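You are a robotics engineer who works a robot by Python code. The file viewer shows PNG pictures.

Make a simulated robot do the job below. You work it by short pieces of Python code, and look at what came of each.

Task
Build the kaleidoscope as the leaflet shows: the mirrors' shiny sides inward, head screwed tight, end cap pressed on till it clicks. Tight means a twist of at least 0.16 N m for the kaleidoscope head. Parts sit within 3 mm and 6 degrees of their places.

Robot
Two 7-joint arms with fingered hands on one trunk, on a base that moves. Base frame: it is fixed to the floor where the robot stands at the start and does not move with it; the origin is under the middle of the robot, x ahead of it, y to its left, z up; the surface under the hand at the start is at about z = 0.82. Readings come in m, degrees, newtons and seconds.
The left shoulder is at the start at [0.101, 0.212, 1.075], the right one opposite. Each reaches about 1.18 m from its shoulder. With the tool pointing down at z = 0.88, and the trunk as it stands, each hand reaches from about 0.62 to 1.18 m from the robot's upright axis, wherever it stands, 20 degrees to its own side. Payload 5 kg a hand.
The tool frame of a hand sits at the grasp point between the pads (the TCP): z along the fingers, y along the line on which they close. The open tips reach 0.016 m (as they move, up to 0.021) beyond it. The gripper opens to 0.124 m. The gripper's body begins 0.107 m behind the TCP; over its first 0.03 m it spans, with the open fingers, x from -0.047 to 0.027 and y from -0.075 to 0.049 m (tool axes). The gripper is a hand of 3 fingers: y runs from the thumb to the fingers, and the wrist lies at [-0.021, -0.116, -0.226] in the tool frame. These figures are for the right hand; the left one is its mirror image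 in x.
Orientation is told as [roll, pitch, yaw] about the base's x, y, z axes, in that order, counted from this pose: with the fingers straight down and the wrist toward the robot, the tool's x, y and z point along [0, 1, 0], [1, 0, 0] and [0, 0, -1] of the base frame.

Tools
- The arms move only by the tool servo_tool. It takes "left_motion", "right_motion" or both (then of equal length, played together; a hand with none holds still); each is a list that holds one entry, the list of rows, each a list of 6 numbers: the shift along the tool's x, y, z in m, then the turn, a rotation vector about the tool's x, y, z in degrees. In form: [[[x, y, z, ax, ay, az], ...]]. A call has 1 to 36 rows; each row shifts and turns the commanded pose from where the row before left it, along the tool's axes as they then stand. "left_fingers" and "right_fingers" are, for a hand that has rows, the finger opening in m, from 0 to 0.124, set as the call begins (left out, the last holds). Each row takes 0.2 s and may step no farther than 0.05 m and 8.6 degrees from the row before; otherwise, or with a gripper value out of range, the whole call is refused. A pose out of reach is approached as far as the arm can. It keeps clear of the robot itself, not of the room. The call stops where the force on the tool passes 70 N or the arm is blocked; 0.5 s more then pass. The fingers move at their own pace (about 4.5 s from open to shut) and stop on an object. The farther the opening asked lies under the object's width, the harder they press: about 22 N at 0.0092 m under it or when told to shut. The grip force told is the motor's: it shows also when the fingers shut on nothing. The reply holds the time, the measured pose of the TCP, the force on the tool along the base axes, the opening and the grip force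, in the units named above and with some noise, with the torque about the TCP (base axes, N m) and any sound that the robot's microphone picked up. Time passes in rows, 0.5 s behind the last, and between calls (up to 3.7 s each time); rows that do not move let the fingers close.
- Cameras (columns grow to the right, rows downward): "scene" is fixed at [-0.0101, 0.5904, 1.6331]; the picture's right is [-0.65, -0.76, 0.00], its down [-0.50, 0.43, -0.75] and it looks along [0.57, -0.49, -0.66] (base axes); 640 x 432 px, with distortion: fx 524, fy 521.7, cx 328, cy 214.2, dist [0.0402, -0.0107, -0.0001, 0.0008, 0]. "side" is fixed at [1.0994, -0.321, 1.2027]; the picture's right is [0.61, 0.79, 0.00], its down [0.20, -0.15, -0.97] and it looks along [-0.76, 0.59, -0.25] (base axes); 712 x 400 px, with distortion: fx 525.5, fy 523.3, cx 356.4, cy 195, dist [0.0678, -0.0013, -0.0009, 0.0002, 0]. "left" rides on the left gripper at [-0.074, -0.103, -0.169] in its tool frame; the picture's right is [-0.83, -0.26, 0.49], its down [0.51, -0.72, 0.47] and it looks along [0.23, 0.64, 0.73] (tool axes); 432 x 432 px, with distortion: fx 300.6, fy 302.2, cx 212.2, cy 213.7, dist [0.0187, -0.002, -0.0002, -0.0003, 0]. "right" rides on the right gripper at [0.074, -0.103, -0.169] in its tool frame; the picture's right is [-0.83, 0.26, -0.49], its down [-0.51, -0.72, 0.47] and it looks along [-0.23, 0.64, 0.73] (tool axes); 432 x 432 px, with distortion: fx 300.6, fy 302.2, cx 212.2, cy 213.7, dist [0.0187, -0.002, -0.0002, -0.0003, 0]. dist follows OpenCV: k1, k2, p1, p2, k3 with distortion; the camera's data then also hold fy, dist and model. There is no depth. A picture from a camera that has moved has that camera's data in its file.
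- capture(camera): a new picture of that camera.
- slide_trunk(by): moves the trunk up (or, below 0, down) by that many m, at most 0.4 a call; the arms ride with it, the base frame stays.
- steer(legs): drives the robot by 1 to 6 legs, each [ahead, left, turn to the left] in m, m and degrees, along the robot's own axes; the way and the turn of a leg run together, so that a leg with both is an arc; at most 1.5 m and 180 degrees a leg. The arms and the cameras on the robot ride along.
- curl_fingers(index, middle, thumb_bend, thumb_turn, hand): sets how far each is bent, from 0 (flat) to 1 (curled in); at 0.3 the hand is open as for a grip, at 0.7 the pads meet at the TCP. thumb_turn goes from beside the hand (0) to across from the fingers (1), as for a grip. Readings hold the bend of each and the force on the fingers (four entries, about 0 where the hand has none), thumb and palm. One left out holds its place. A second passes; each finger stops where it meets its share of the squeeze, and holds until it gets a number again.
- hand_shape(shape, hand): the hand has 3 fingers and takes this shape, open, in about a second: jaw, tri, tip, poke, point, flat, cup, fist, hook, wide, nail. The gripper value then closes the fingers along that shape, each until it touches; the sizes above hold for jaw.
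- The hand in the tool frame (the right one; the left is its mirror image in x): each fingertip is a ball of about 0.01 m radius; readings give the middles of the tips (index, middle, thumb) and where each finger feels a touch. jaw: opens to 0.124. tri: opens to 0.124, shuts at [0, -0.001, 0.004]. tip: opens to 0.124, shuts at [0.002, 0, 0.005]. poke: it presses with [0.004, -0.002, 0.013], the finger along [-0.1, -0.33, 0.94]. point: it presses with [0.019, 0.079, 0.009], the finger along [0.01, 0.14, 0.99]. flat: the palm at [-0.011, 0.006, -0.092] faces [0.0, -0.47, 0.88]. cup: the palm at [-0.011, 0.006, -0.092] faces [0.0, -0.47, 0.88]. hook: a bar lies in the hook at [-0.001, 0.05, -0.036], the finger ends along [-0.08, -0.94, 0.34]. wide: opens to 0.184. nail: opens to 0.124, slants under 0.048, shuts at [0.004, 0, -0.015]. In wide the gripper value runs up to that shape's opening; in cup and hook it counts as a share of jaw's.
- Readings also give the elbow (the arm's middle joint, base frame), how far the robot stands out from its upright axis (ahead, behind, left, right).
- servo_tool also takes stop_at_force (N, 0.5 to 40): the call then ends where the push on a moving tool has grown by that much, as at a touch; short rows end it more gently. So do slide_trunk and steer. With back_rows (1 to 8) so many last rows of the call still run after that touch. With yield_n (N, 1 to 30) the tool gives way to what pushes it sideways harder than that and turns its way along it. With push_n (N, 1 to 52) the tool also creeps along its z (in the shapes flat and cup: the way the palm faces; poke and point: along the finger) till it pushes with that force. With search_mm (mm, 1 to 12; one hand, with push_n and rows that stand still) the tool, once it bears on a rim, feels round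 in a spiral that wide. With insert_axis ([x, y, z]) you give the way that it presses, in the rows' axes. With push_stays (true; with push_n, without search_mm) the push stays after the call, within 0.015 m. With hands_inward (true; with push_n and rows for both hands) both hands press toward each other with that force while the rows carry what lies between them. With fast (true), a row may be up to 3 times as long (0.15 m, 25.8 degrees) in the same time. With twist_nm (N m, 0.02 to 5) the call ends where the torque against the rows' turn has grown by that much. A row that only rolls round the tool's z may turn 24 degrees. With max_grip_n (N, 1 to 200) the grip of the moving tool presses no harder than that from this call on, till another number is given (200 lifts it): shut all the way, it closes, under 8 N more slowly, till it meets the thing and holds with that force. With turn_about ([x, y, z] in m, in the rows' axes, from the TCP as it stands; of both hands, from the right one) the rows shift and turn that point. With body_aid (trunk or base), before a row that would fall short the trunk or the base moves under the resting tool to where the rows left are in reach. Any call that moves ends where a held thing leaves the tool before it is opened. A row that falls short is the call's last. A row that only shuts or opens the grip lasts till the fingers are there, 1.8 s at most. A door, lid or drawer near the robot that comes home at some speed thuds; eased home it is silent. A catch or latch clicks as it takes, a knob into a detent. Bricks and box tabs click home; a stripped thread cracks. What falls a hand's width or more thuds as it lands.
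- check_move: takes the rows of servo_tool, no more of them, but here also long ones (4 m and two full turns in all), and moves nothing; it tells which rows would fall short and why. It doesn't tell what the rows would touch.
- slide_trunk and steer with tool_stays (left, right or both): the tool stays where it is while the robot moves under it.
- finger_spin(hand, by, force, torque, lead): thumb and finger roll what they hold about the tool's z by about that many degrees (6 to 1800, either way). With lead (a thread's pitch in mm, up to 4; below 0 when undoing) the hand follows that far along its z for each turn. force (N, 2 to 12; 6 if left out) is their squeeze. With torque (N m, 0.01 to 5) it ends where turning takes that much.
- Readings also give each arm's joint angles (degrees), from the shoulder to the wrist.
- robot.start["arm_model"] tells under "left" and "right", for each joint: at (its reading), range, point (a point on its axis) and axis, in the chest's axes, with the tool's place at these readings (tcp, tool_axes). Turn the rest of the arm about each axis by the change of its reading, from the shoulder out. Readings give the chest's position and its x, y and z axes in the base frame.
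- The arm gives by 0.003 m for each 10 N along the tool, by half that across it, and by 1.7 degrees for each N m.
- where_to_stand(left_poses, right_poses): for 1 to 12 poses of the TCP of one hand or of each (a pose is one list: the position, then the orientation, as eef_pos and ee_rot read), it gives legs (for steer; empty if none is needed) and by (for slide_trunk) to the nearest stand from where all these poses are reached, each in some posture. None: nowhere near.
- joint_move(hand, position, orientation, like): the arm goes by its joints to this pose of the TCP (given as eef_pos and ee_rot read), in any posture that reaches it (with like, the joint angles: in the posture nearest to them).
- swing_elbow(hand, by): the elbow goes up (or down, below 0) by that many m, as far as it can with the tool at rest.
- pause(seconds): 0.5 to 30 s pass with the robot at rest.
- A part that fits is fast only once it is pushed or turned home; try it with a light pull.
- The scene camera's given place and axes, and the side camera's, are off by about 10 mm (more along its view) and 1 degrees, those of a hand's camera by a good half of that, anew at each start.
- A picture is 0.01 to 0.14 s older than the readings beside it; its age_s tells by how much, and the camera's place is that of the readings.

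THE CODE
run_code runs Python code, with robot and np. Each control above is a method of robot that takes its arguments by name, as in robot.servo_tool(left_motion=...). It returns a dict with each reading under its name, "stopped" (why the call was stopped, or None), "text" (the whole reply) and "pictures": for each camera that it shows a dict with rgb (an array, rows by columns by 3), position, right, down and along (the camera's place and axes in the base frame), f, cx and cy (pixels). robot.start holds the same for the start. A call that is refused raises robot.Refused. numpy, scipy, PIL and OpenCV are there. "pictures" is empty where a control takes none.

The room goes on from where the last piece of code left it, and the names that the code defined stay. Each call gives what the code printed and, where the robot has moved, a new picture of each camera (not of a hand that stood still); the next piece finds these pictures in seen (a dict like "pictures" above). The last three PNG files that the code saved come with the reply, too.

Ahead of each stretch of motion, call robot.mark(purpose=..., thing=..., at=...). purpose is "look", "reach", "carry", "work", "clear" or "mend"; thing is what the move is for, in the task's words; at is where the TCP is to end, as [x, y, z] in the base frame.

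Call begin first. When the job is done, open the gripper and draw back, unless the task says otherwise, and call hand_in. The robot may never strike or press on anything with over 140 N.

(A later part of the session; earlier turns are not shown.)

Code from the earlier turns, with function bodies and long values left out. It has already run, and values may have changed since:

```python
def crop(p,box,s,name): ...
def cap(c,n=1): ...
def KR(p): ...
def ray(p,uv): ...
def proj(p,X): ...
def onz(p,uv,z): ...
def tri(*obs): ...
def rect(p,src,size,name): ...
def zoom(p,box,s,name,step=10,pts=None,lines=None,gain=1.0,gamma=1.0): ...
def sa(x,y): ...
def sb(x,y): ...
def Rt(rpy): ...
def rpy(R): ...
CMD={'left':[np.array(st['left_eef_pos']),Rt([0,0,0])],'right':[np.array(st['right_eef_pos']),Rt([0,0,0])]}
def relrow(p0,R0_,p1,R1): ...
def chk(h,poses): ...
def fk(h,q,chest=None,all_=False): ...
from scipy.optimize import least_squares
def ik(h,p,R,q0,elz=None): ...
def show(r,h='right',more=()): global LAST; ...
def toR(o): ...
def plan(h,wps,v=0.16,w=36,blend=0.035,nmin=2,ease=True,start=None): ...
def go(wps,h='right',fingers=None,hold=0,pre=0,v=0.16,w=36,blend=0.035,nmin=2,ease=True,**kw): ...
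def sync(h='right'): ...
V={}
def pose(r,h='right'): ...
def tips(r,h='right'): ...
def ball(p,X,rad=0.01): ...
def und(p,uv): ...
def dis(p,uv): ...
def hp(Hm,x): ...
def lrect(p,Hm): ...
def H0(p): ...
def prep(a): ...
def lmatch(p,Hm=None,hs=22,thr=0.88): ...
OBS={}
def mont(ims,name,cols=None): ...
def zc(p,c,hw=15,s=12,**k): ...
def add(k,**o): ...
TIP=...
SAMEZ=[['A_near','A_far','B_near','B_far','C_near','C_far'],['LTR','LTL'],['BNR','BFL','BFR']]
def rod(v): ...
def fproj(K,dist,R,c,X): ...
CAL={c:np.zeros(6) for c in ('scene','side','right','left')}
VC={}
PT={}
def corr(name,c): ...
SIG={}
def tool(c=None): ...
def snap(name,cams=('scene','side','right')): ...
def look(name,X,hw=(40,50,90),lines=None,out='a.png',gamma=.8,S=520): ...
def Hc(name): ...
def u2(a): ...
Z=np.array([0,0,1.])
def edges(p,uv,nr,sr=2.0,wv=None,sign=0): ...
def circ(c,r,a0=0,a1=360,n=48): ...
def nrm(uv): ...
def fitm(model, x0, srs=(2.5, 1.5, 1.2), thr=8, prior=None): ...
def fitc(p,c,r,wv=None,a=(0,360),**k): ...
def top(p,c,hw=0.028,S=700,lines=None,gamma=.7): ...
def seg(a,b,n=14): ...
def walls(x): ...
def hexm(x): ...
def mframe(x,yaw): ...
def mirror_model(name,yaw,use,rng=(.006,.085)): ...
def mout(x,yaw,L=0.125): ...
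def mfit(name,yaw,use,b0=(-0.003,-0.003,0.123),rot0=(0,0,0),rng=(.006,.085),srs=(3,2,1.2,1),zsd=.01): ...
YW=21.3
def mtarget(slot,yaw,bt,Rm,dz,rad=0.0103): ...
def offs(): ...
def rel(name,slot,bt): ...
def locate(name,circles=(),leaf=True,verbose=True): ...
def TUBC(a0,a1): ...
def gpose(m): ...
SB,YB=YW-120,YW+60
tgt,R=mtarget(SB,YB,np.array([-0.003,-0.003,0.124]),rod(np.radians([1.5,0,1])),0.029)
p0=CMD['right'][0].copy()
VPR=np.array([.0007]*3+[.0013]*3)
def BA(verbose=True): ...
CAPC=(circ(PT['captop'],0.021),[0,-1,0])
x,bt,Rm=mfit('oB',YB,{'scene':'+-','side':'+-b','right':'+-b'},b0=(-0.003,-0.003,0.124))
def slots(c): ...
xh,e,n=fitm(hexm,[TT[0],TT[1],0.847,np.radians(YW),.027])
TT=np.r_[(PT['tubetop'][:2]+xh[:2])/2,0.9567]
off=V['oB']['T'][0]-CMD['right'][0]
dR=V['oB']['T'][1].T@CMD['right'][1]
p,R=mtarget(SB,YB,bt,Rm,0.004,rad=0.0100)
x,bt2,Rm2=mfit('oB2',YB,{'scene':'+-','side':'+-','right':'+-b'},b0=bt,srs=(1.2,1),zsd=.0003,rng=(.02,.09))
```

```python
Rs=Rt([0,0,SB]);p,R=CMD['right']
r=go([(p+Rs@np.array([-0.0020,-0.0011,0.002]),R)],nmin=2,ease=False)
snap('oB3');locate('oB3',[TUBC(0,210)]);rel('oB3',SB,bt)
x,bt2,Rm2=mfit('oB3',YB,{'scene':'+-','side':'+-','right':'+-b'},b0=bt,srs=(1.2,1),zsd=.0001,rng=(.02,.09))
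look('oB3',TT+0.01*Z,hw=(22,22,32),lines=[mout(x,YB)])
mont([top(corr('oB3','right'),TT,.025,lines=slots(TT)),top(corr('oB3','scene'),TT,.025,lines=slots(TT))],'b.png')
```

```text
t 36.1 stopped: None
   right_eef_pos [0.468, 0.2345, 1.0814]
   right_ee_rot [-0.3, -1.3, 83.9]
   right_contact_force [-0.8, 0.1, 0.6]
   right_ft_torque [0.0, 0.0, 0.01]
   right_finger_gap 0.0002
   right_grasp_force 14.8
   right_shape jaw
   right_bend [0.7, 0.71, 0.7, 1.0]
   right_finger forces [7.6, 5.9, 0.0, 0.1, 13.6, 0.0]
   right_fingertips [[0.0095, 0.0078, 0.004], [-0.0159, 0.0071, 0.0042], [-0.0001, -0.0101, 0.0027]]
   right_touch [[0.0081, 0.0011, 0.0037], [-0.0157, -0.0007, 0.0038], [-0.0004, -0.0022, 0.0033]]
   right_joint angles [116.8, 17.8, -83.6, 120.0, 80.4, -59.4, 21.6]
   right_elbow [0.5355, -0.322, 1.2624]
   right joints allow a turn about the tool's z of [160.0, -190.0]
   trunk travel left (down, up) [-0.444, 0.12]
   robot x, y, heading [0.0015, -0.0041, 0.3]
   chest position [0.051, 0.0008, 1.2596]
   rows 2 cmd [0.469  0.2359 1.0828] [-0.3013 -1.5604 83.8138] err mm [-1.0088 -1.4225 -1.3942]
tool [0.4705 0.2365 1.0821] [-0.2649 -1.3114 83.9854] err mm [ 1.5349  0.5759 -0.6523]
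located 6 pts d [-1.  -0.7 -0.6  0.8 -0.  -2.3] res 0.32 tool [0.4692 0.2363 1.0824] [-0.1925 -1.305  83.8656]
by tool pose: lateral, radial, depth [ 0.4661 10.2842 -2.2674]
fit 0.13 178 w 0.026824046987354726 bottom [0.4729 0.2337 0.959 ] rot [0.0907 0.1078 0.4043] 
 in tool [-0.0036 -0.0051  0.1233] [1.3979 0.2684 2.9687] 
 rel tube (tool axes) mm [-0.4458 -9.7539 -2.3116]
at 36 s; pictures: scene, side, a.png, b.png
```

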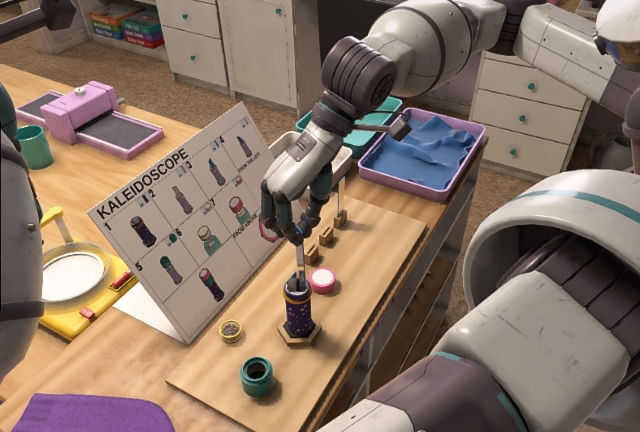

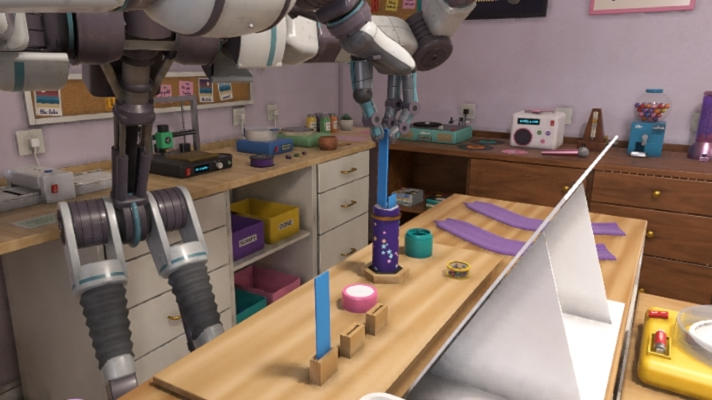

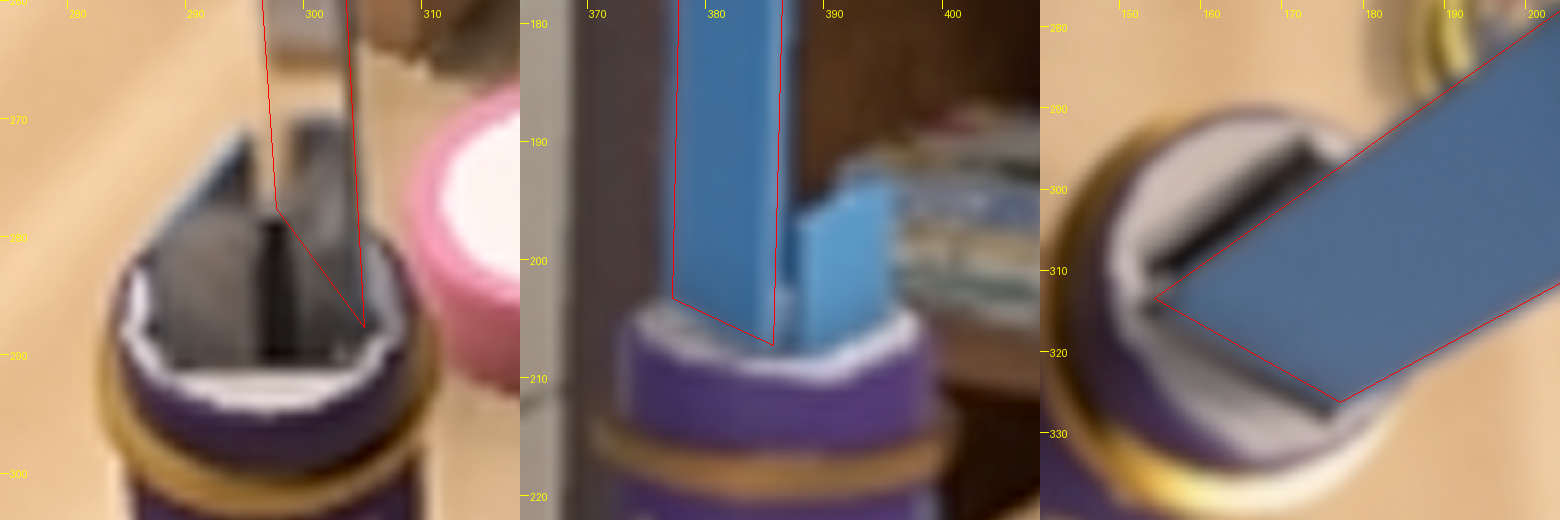

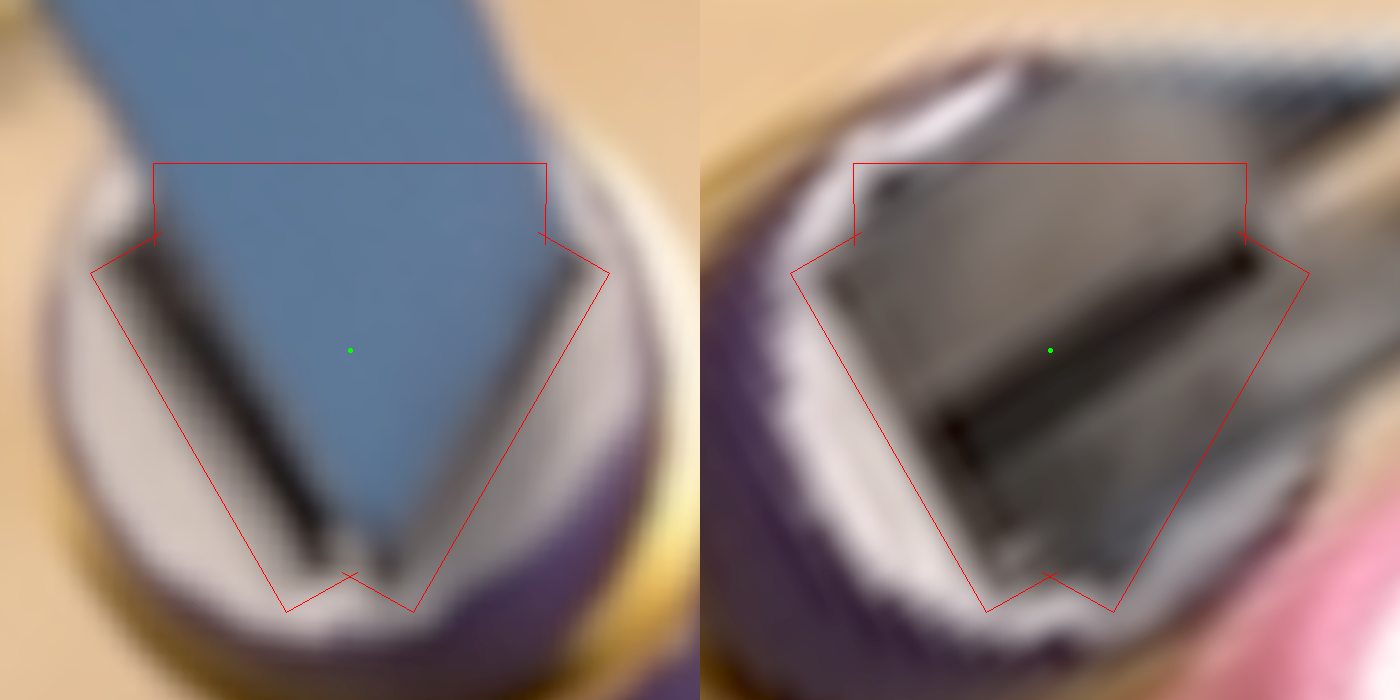

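```python
p,R=CMD['right'];p2=p+Rs@np.array([-0.0003,0,0])
r=go([(p2-0.002*Z,R),(np.r_[p2[:2],0.9925],R)],v=0.024,blend=.002,stop_at_force=3.0)
snap('iB');look('iB',TT+0.02*Z,hw=(30,30,60))
```

```text
t 40.7 stopped: None
   right_eef_pos [0.4688, 0.2367, 0.9921]
   right_ee_rot [-0.3, -1.3, 83.9]
   right_contact_force [-0.9, -1.1, 1.6]
   right_ft_torque [0.0, -0.03, -0.01]
   right_finger_gap 0.0002
   right_grasp_force 15.1
   right_shape jaw
   right_bend [0.7, 0.71, 0.7, 1.0]
   right_finger forces [7.1, 8.1, 0.0, 0.1, 13.9, 0.1]
   right_fingertips [[0.0095, 0.0086, 0.0049], [-0.016, 0.0058, 0.0046], [-0.0001, -0.0101, 0.0027]]
   right_touch [[0.009, 0.0006, 0.0039], [-0.0161, -0.0003, 0.0073], [0.0, -0.0025, 0.0043]]
   right_joint angles [110.6, 18.0, -89.4, 120.2, 70.9, -55.7, 22.2]
   right_elbow [0.5369, -0.3248, 1.2046]
   right joints allow a turn about the tool's z of [140.0, -190.0]
   trunk travel left (down, up) [-0.444, 0.12]
   robot x, y, heading [0.0015, -0.0041, 0.3]
   chest position [0.0511, 0.0006, 1.2586]
   rows 21 cmd [0.4687 0.236  0.9925] [-0.3013 -1.5604 83.8138] err mm [ 0.0877  0.7321 -0.4   ]
tool [0.4701 0.2366 0.991 ] [-0.3282 -1.3132 83.8883] err mm [ 1.3838  0.6683 -1.4719]
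at 41 s; pictures: scene, right, side, a.png
```

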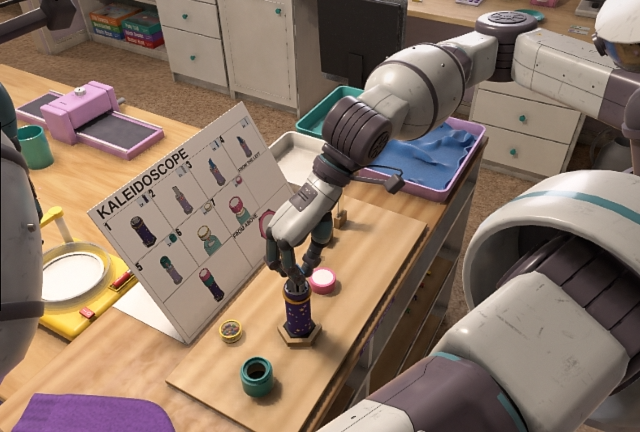

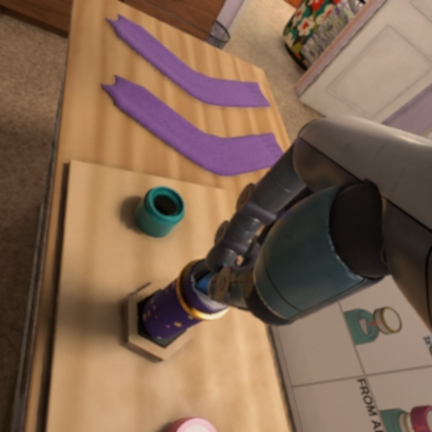

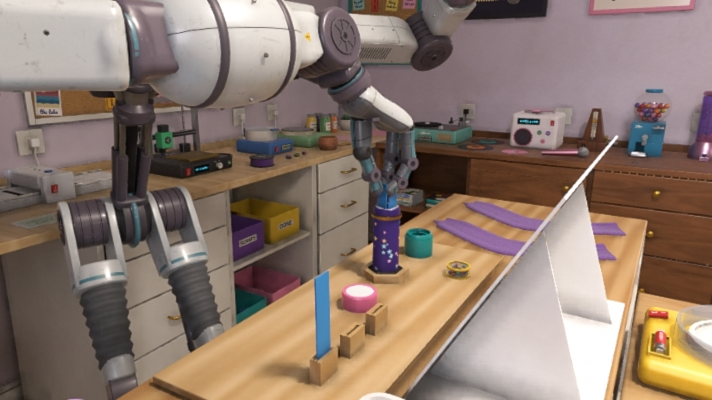

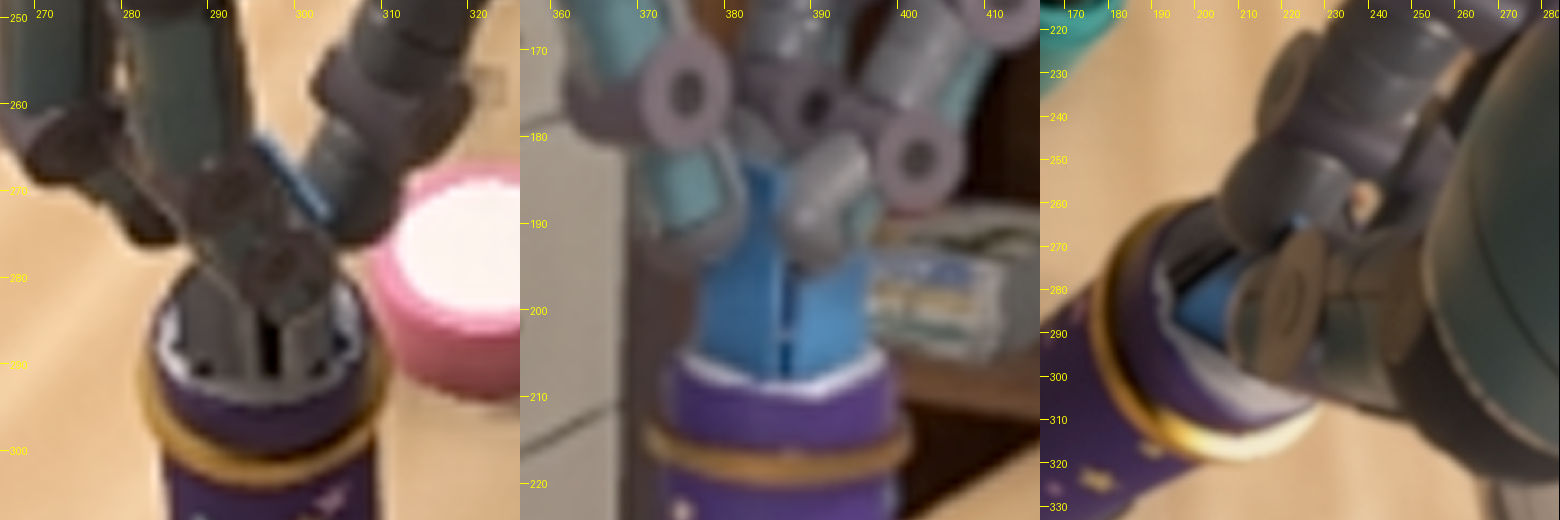

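```python
def release(h='right',up=0.035,fingers=0.022,slow=(0.001,0.0005,0.0005),R1=None,v=0.08):
    p,R=CMD[h];rows=[[float(x) for x in list(R.T@(d*Z))+[0,0,0]] for d in slow]
    r2,end=plan(h,[(p+up*Z,R if R1 is None else R1)],v=v,start=(p+sum(slow)*Z,R))
    r=robot.servo_tool(**{h+'_motion':[rows+r2],h+'_fingers':fingers});CMD[h]=end;show(r,h);return r
robot.mark(purpose='clear',thing='second mirror',at=(CMD['right'][0]+0.03*Z).tolist())
r=release(up=0.03,R1=YB)
snap('rB')
g=gpose('C')-np.array([-0.001,0.001,-0.0003])
robot.mark(purpose='reach',thing='third mirror',at=g.tolist())
r=go([(g+0.06*Z,YW),(g,YW)],v=0.15,blend=.025)
snap('gC');locate('gC',[]);print(gpose('C'))
look('gC',g,hw=(25,35,60),lines=[np.array([PT['C_near'],PT['C_far']])])
mont([zc(V['gC']['scene'],(296,282),22,16),zc(V['gC']['side'],(386,205),22,16)],'b.png')
```

```text
t 42.5 stopped: None
   right_eef_pos [0.4672, 0.237, 1.0208]
   right_ee_rot [0.1, 0.0, 81.1]
   right_contact_force [0.5, 1.3, 0.0]
   right_ft_torque [-0.02, 0.0, 0.0]
   right_finger_gap 0.0227
   right_grasp_force 0.0
   right_shape jaw
   right_bend [0.64, 0.64, 0.63, 1.0]
   right_finger forces [0.0, 0.1, 0.0, 0.0, 0.0, 0.1]
   right_fingertips [[0.0088, 0.0197, 0.0045], [-0.0157, 0.0194, 0.0034], [-0.0001, -0.0228, 0.0029]]
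   right_joint angles [112.9, 17.3, -87.4, 120.4, 72.9, -58.9, 25.7]
   right_elbow [0.5336, -0.3189, 1.2249]
   right joints allow a turn about the tool's z of [140.0, -200.0]
   trunk travel left (down, up) [-0.444, 0.12]
   robot x, y, heading [0.0015, -0.0041, 0.3]
   chest position [0.0512, 0.0009, 1.2586]
tool [0.4674 0.238  1.0207] [ 0.0448 -0.134  81.2953] err mm [-1.28    2.03   -1.8171]
t 45.9 stopped: None
   right_eef_pos [0.65, -0.0061, 0.9544]
   right_ee_rot [0.0, -0.1, 21.2]
   right_contact_force [-0.2, 0.8, -0.6]
   right_ft_torque [-0.01, 0.02, -0.01]
   right_finger_gap 0.0227
   right_grasp_force 0.0
   right_shape jaw
   right_bend [0.64, 0.64, 0.63, 1.0]
   right_finger forces [0.0, 0.1, 0.1, 0.0, 0.0, 0.0]
   right_fingertips [[0.0088, 0.0197, 0.0045], [-0.0157, 0.0194, 0.0034], [-0.0001, -0.0228, 0.0029]]
   right_joint angles [108.3, 41.3, -90.2, 122.7, 48.5, -71.5, 66.4]
   right_elbow [0.4495, -0.5018, 1.1968]
   right joints allow a turn about the tool's z of [110.0, -230.0]
   trunk travel left (down, up) [-0.444, 0.12]
   robot x, y, heading [0.0015, -0.0041, 0.3]
   chest position [0.0517, -0.0001, 1.2575]
   rows 15 cmd [ 0.6512 -0.0068  0.9567] [ 0.   0.  21.3] err mm [-1.2055  0.6528 -2.251 ]
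tool [ 0.6494 -0.0063  0.9555] [ 0.0139 -0.0854 21.1336] err mm [-1.8467  0.4365 -1.1156]
located 13 pts d [-0.6 -0.1 -0.4 -0.8 -0.6  1.2] res 0.56 tool [ 0.649  -0.0058  0.9557] [-0.0399 -0.126  21.1923]
[ 0.6502 -0.0058  0.9564]
at 46 s; pictures: scene, right, side, a.png, b.png
```

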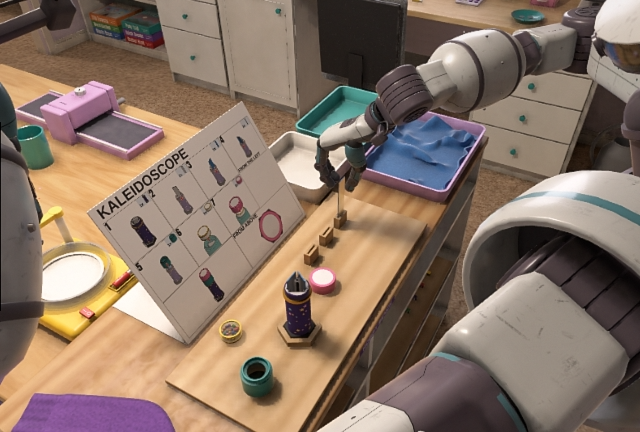

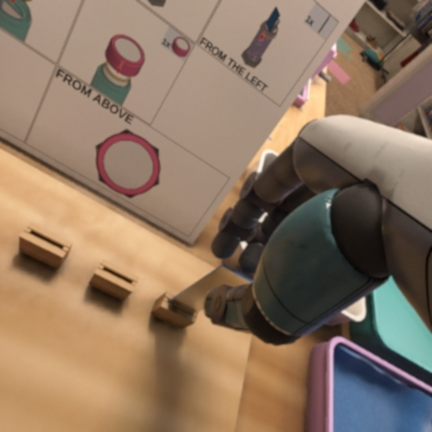

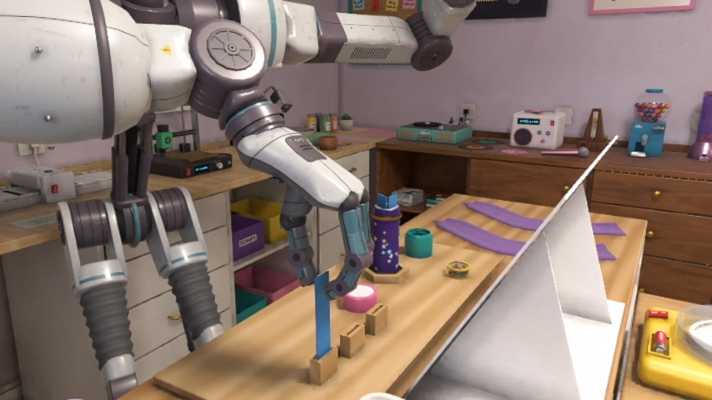

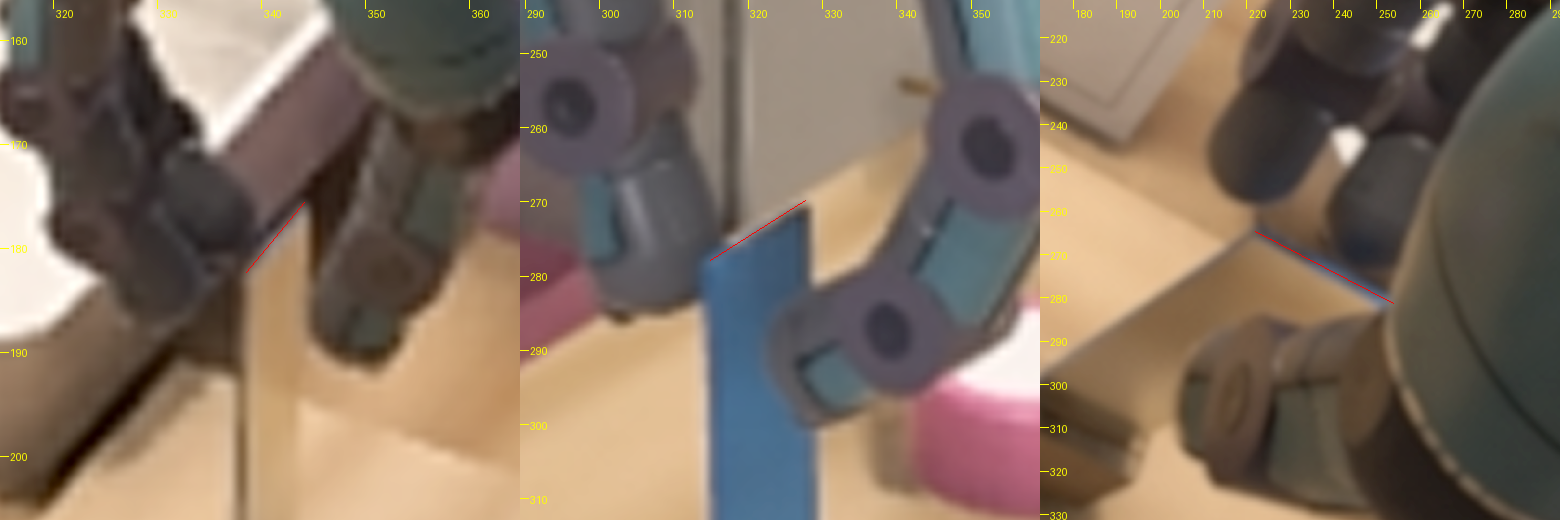

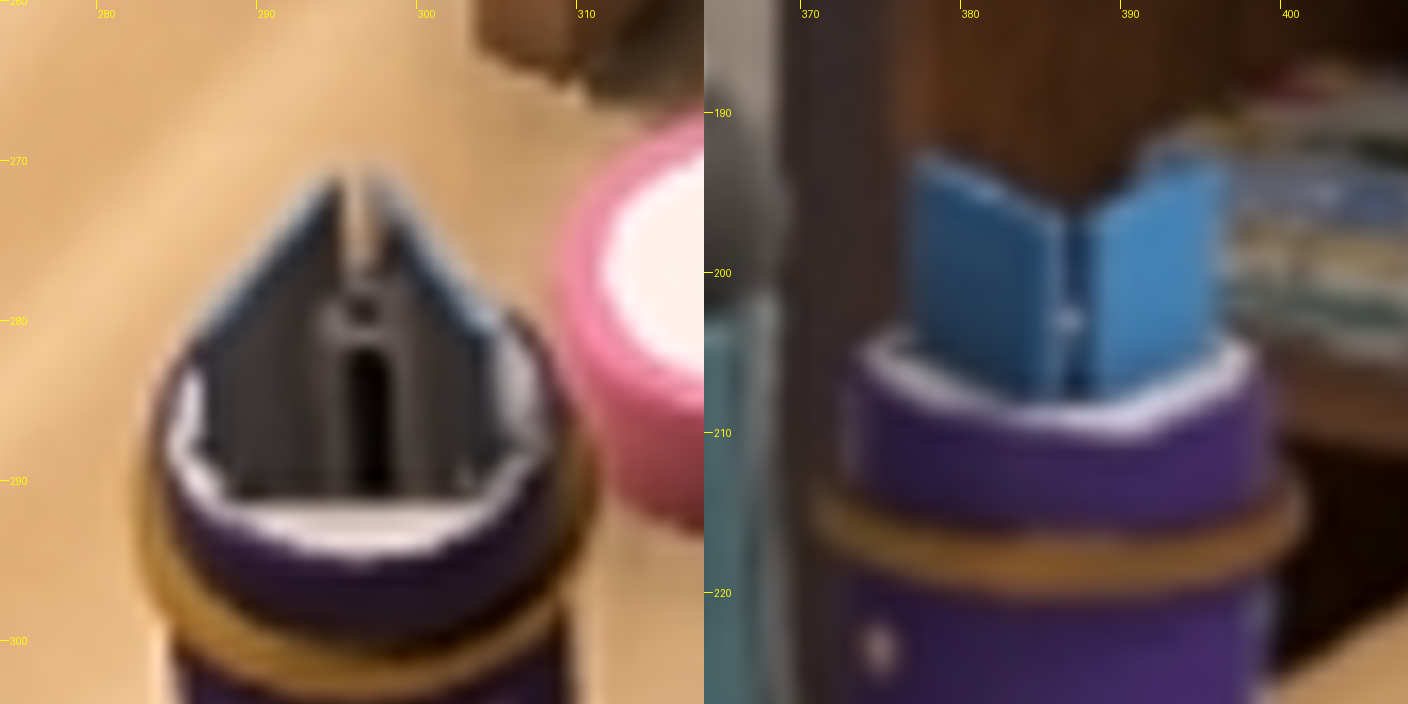

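```python
r=go([(CMD['right'][0]+[0.0008,0.0,0.0008],YW)],fingers=0.0,hold=5,max_grip_n=15,ease=False)
ff=r['right_finger forces']
assert min(ff[0],ff[1])>3 and ff[4]>8
SC=YC=YW+120
tgt,R=mtarget(SC,YC,np.array([-0.0033,-0.0054,0.1233]),rod(np.radians([1.7,0.4,2.8])),0.028,rad=.010)
robot.mark(purpose='carry',thing='third mirror',at=[float(tgt[0]),float(tgt[1]),0.992])
p0=CMD['right'][0].copy()
wps=[(p0+0.07*Z,YW),(p0+0.175*Z+[-0.03,0.04,0],YW+22),(tgt+0.02*Z,R),(tgt,R)]
rows,_=plan('right',wps,v=0.115,blend=0.05);print(len(rows),robot.check_move(right_motion=[rows])['text'])
r=go(wps,v=0.115,blend=0.05,hold=2)
snap('oC');locate('oC',[CAPC,TUBC(80,200)]);look('oC',TT+0.05*Z,hw=(40,60,60))
```

```text
t 48.8 stopped: None
   right_eef_pos [0.651, -0.0058, 0.9559]
   right_ee_rot [0.0, -0.1, 21.2]
   right_contact_force [0.2, -0.1, -1.0]
   right_mean force [0.32, 0.18, 0.23]
   right_ft_torque [0.0, 0.0, 0.02]
   right_finger_gap 0.0
   right_grasp_force 14.6
   right_shape jaw
   right_bend [0.7, 0.7, 0.7, 1.0]
   right_finger forces [8.0, 5.6, 0.0, 0.1, 13.2, 0.1]
   right_fingertips [[0.007, 0.0091, 0.0034], [-0.016, 0.0082, 0.0048], [0.0001, -0.0086, 0.0024]]
   right_touch [[0.0073, 0.0023, 0.0037], [-0.0161, 0.001, 0.0054], [-0.0003, -0.0012, 0.0024]]
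   right_joint angles [108.3, 41.2, -90.1, 122.6, 48.6, -71.5, 66.3]
   right_elbow [0.4495, -0.5018, 1.1968]
   right joints allow a turn about the tool's z of [110.0, -220.0]
   trunk travel left (down, up) [-0.444, 0.12]
   robot x, y, heading [0.0015, -0.0041, 0.3]
   chest position [0.0518, -0.0001, 1.2575]
   rows 7 cmd [ 0.652  -0.0068  0.9575] [ 0.   0.  21.3] err mm [-1.0055  0.9528 -1.551 ]
25 every row is in reach
right fingertips at the last pose, as now bent (base frame): [[0.449, 0.246, 1.103], [0.464, 0.265, 1.102], [0.469, 0.242, 1.104]]
t 54.4 stopped: None
   right_eef_pos [0.4622, 0.2471, 1.1078]
   right_ee_rot [-0.4, -1.6, 144.1]
   right_contact_force [-0.1, 0.7, -0.4]
   right_mean force [0.27, 0.09, -0.55]
   right_ft_torque [-0.03, 0.01, 0.02]
   right_finger_gap 0.0
   right_grasp_force 14.6
   right_shape jaw
   right_bend [0.7, 0.7, 0.7, 1.0]
   right_finger forces [7.9, 5.3, 0.1, 0.0, 13.1, 0.1]
   right_fingertips [[0.007, 0.0091, 0.0034], [-0.0148, 0.0087, 0.005], [0.0001, -0.0086, 0.0024]]
   right_touch [[0.0095, 0.0013, 0.0043], [-0.0146, -0.0006, 0.0044], [0.0002, -0.0014, 0.0039]]
   right_joint angles [110.2, 6.8, -74.0, 99.5, 116.4, -81.3, -50.8]
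   right_elbow [0.5453, -0.2352, 1.2117]
   right joints allow a turn about the tool's z of [220.0, -130.0]
   trunk travel left (down, up) [-0.444, 0.12]
   robot x, y, heading [0.0015, -0.0041, 0.3]
   chest position [0.0518, 0.0003, 1.2601]
   rows 27 cmd [0.4622 0.2472 1.1081] [ -0.4415  -1.6895 144.1067] err mm [-0.0454 -0.1239 -0.2765]
tool [0.4615 0.2487 1.1083] [ -0.34    -1.6081 144.0681] err mm [-0.7593  1.4538  0.2181]
located 0 pts d [-0.4  0.1  0.2 -0.1  0.3  0.8] res 0.33 tool [0.4614 0.2485 1.1079] [ -0.3556  -1.5926 144.1101]
at 54 s; pictures: scene, right, side, a.png
```

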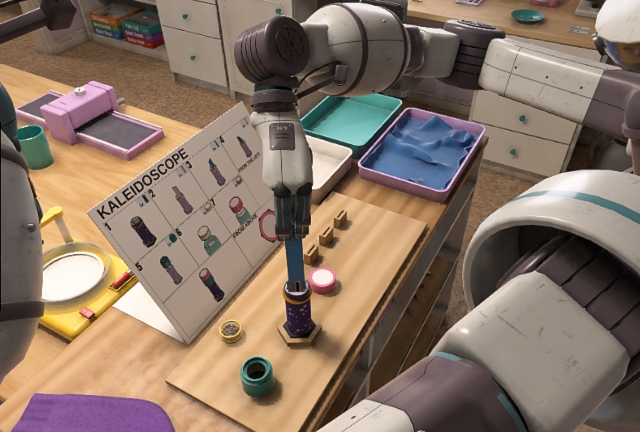

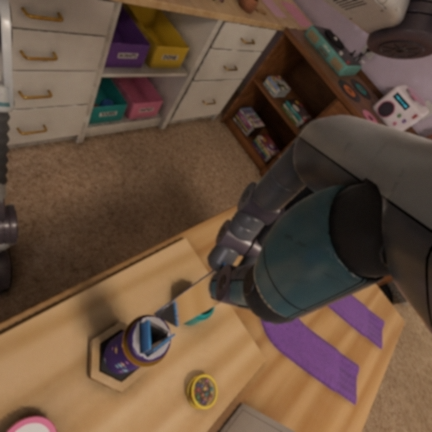

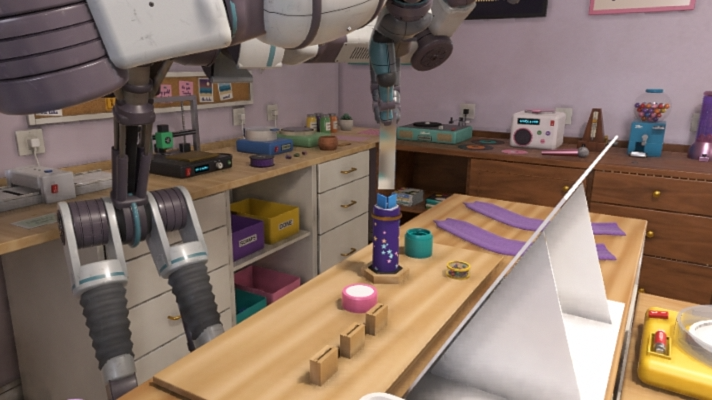

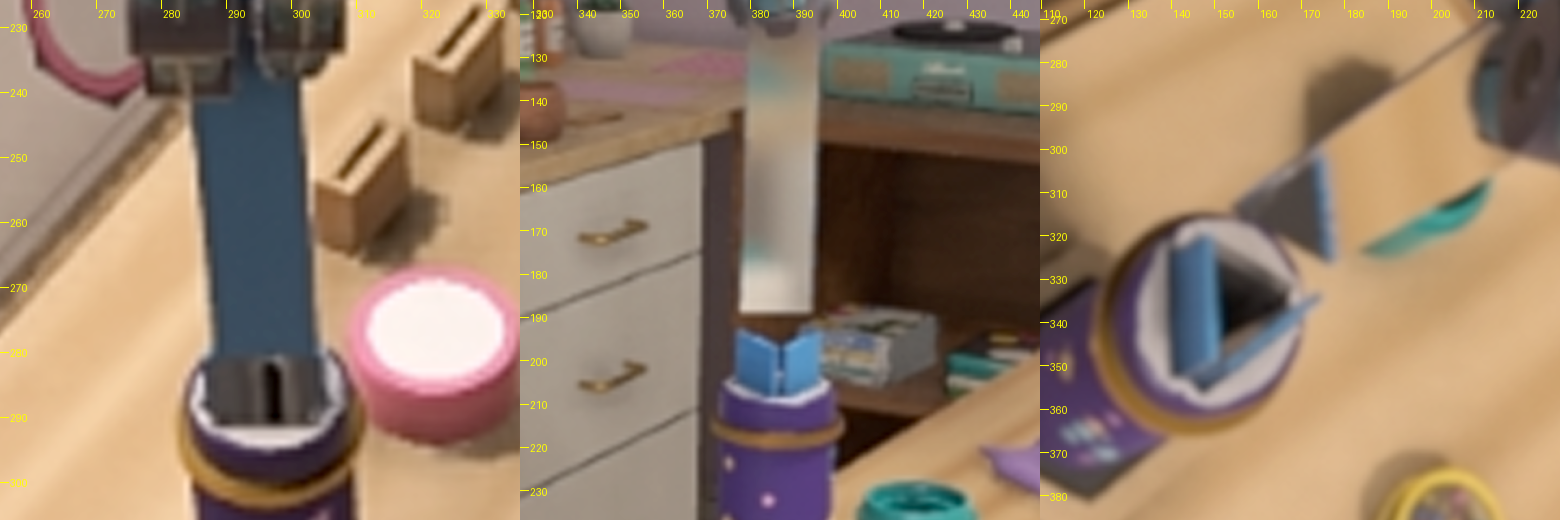

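```python
locate('oC',[CAPC,TUBC(95,380)])
x,bt,Rm=mfit('oC',YC,{'scene':'+-b','side':'+-b','right':'+-b'},b0=(-0.0033,-0.0045,0.1233),srs=(2,1.2,1))
look('oC',TT+0.05*Z,hw=(35,50,50),lines=[mout(x,YC)])
x_,_,_=mfit('oC',YC,{'scene':'+-b','side':'+-b'},b0=(-0.0033,-0.0045,0.1233),srs=(2,1.2,1))
mont([top(corr('oC','right'),TT,.025,lines=slots(TT)),top(corr('oC','scene'),TT,.025,lines=slots(TT))],'b.png')
def cyl_sides(p,c,r,z0,z1,ax=(0,0),n=20):
    d=np.array(c[:2])-p['position'][:2];D=np.linalg.norm(d);d/=D;nn=np.array([-d[1],d[0]]);o=[]
    for s in(-1,1):
        q=np.array(c[:2])+r*(s*nn*np.sqrt(1-(r/D)**2)-d*r/D);o.append(seg([*(q+np.array(ax)*(z0-c[2])),z0],[*(q+np.array(ax)*(z1-c[2])),z1],n))
    return o
for nme in ('s1','oC'):
  for c in ('scene','side'):
    p=corr(nme,c)
    xx,e,n=fitm(lambda x:[(p,s,None) for s in cyl_sides(p,TT+x[0]*u2(YC+90),x[1],0.875,0.925)],[0,0.0215]);print(nme,c,'tube lateral, r',xx*1000,e)
```

```text
located 0 pts d [-0.9 -0.3  0.5 -0.2  1.1  3.2] res 0.59 tool [0.4607 0.2482 1.1076] [ -0.4112  -1.541  144.2366]
fit 0.11 201 w 0.02689524179801144 bottom [0.4645 0.25   0.9836] rot [ 0.2877  0.3859 -1.6349] 
 in tool [-0.0028 -0.0053  0.1239] [1.8233 0.7868 1.3004] 
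 rel tube (tool axes) mm [  0.7442  11.5584 -26.8946]
fit 0.1 141 w 0.026897888657373224 bottom [0.4648 0.2498 0.9836] rot [-0.6744  0.4087  0.6892] 
 in tool [-0.0028 -0.0057  0.1239] [0.8688 0.7536 3.6277] 
 rel tube (tool axes) mm [  0.7474  11.1469 -26.9097]
s1 scene tube lateral, r [-0.2346 21.9924] 0.1
s1 side tube lateral, r [ 0.5997 22.5161] 0.11
oC scene tube lateral, r [-0.2724 21.9928] 0.1
oC side tube lateral, r [ 0.0911 22.0339] 0.2
at 54 s; pictures: a.png, b.png
```

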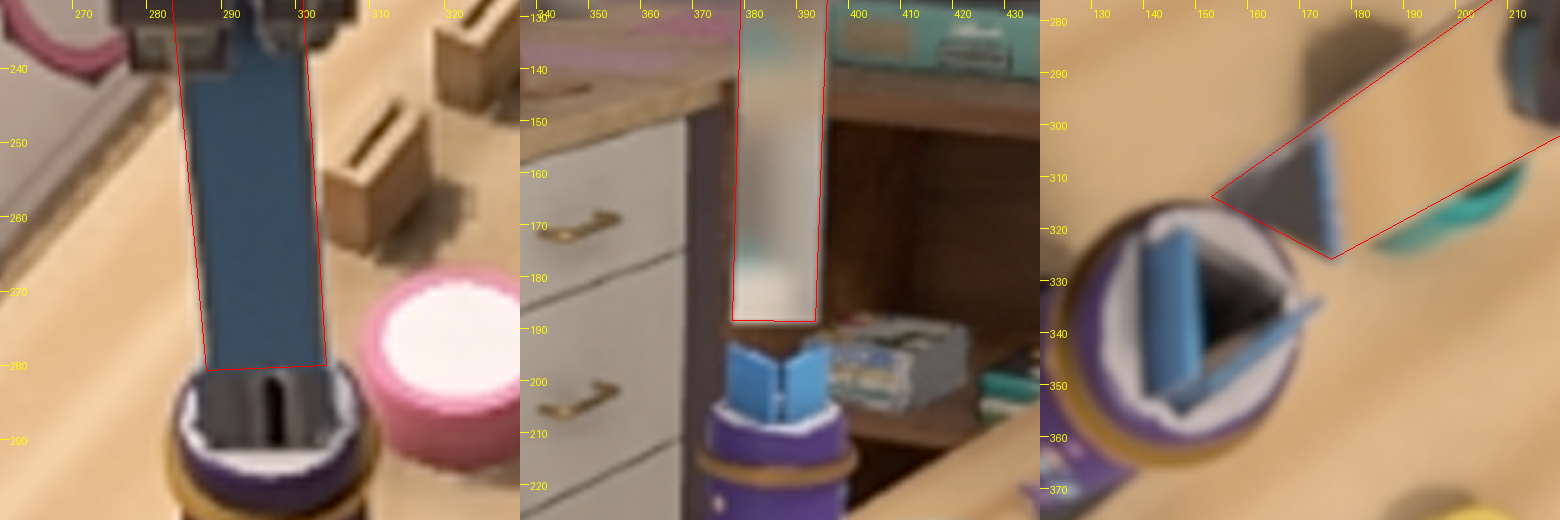

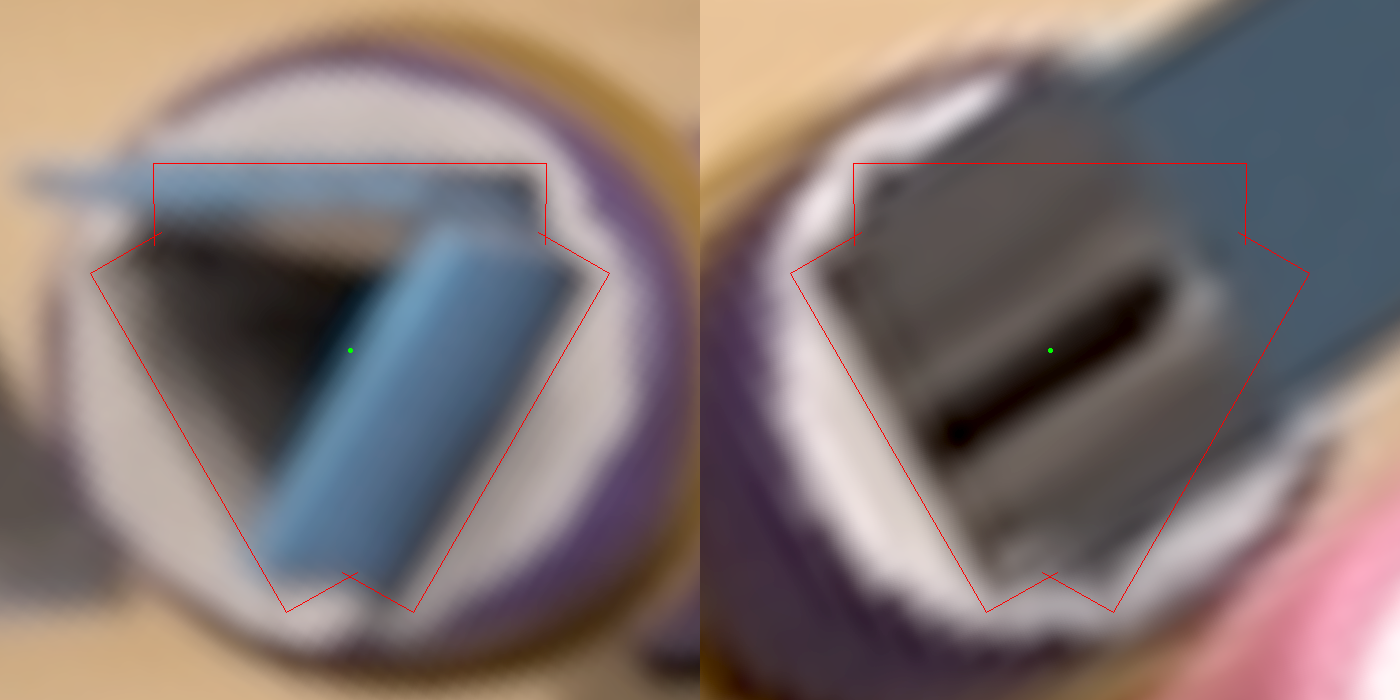

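```python
Rs=Rt([0,0,SC]);p,R=CMD['right']
R2=rod(Rs@np.radians([0,-0.4,0.5]))@R;p2=p+R@bt+Rs@np.array([-0.0008,-0.0011,0.024])-R2@bt
r=go([(p2+0.018*Z,R2),(p2,R2)],v=0.03,blend=.003)
snap('oC2');locate('oC2',[CAPC,TUBC(190,420)]);rel('oC2',SC,bt)
x,bt2,Rm2=mfit('oC2',YC,{'scene':'+-b','side':'+-','right':'+-'},b0=bt,srs=(1.5,1),zsd=.0001,rng=(.025,.085))
look('oC2',TT+0.01*Z,hw=(22,22,32),lines=[mout(x,YC)]);look('oC2',TT+0.01*Z,hw=(22,22,32),out='b.png')
```

```text
t 56.1 stopped: None
   right_eef_pos [0.463, 0.2458, 1.0827]
   right_ee_rot [-0.8, -1.5, 143.6]
   right_contact_force [-0.4, -0.5, 0.5]
   right_ft_torque [0.02, 0.0, -0.03]
   right_finger_gap 0.0
   right_grasp_force 14.6
   right_shape jaw
   right_bend [0.7, 0.7, 0.7, 1.0]
   right_finger forces [7.9, 5.3, 0.1, 0.0, 13.1, 0.0]
   right_fingertips [[0.007, 0.0091, 0.0034], [-0.0148, 0.0087, 0.005], [0.0001, -0.0086, 0.0024]]
   right_touch [[0.0086, 0.0016, 0.0039], [-0.0149, -0.0002, 0.0038], [-0.0003, -0.0012, 0.0037]]
   right_joint angles [108.3, 7.4, -75.0, 100.4, 114.2, -80.0, -51.2]
   right_elbow [0.5466, -0.2409, 1.1926]
   right joints allow a turn about the tool's z of [220.0, -130.0]
   trunk travel left (down, up) [-0.444, 0.12]
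   robot x, y, heading [0.0015, -0.0041, 0.3]
   chest position [0.052, 0.0002, 1.26]
   rows 7 cmd [0.463  0.2465 1.084 ] [ -0.8413  -1.6716 143.6184] err mm [-0.0422 -0.7183 -1.3469]
tool [0.4635 0.2476 1.0829] [ -0.8041  -1.4824 143.5928] err mm [ 0.4909  1.0849 -1.1733]
located 0 pts d [-0.1 -1.4  0.4 -1.   0.2  2.4] res 0.5 tool [0.4619 0.2478 1.0834] [ -0.8694  -1.4923 143.7277]
by tool pose: lateral, radial, depth [-0.6819 10.3031 -2.7165]
fit 0.12 187 w 0.027018327680186974 bottom [0.4661 0.25   0.9594] rot [ 0.4207  0.2827 -1.3374] 
 in tool [-0.0023 -0.0053  0.1239] [1.9151 1.1467 1.0796] 
 rel tube (tool axes) mm [-0.1938 10.2826 -2.7451]
at 56 s; pictures: scene, right, side, a.png, b.png
```

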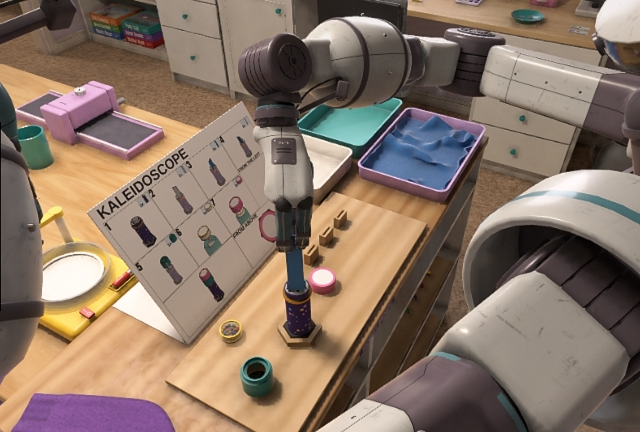

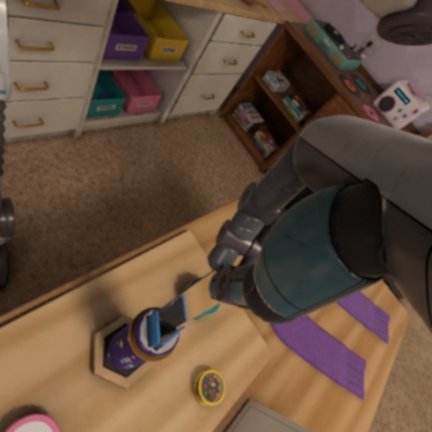

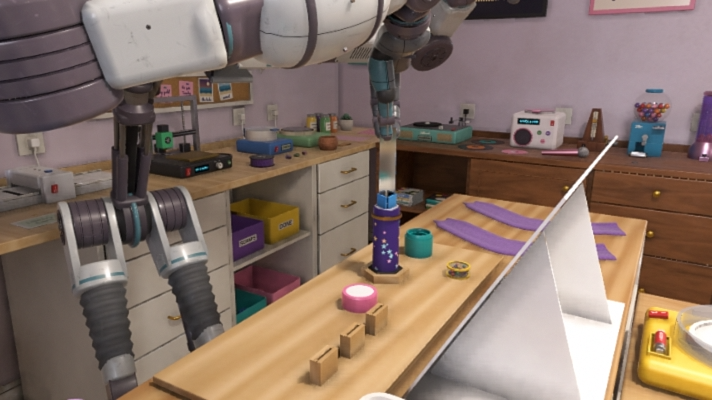

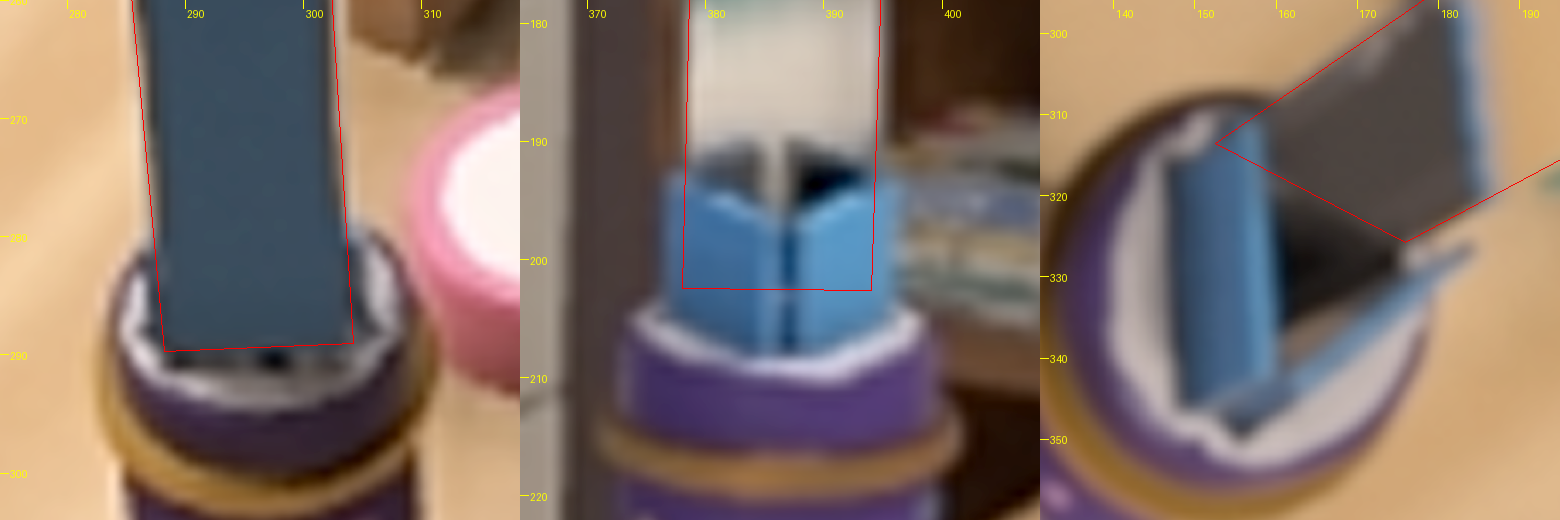

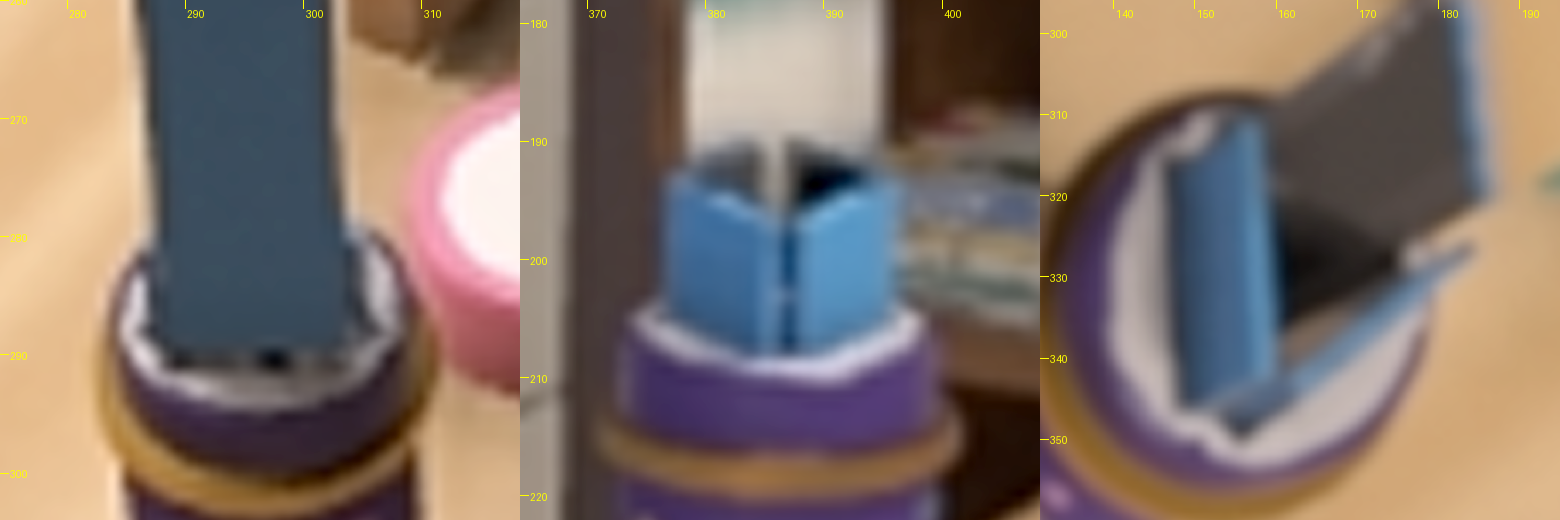

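```python
p,R=CMD['right'];p2=p+Rs@np.array([0.0002,-0.0002,0])
r=go([(p2-0.002*Z,R),(np.r_[p2[:2],0.9925],R)],v=0.024,blend=.002,stop_at_force=3.0)
snap('iC');look('iC',TT+0.02*Z,hw=(30,30,60))
```

```text
t 60.9 stopped: None
   right_eef_pos [0.4606, 0.2453, 0.991]
   right_ee_rot [-0.8, -1.5, 143.6]
   right_contact_force [-0.1, -0.3, -0.2]
   right_ft_torque [-0.02, -0.02, 0.0]
   right_finger_gap 0.0
   right_grasp_force 14.4
   right_shape jaw
   right_bend [0.7, 0.71, 0.7, 1.0]
   right_finger forces [7.6, 5.6, 0.1, 0.0, 13.6, 0.0]
   right_fingertips [[0.007, 0.0091, 0.0034], [-0.0155, 0.0059, 0.0038], [0.0001, -0.0086, 0.0024]]
   right_touch [[0.0099, 0.002, 0.0038], [-0.0147, 0.0, 0.0039], [0.0, -0.0014, 0.0039]]
   right_joint angles [102.8, 8.5, -80.1, 100.9, 108.7, -76.2, -54.7]
   right_elbow [0.5341, -0.248, 1.1442]
   right joints allow a turn about the tool's z of [200.0, -130.0]
   trunk travel left (down, up) [-0.444, 0.12]
   robot x, y, heading [0.0015, -0.0041, 0.3]
   chest position [0.0513, -0.0002, 1.2577]
   rows 22 cmd [0.4631 0.2462 0.9925] [ -0.8413  -1.6716 143.6184] err mm [-2.4732 -0.9371 -1.5   ]
tool [0.4611 0.2476 0.9899] [ -0.7995  -1.6236 143.5887] err mm [-1.9674  1.4004 -2.5679]
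at 61 s; pictures: scene, right, side, a.png
```

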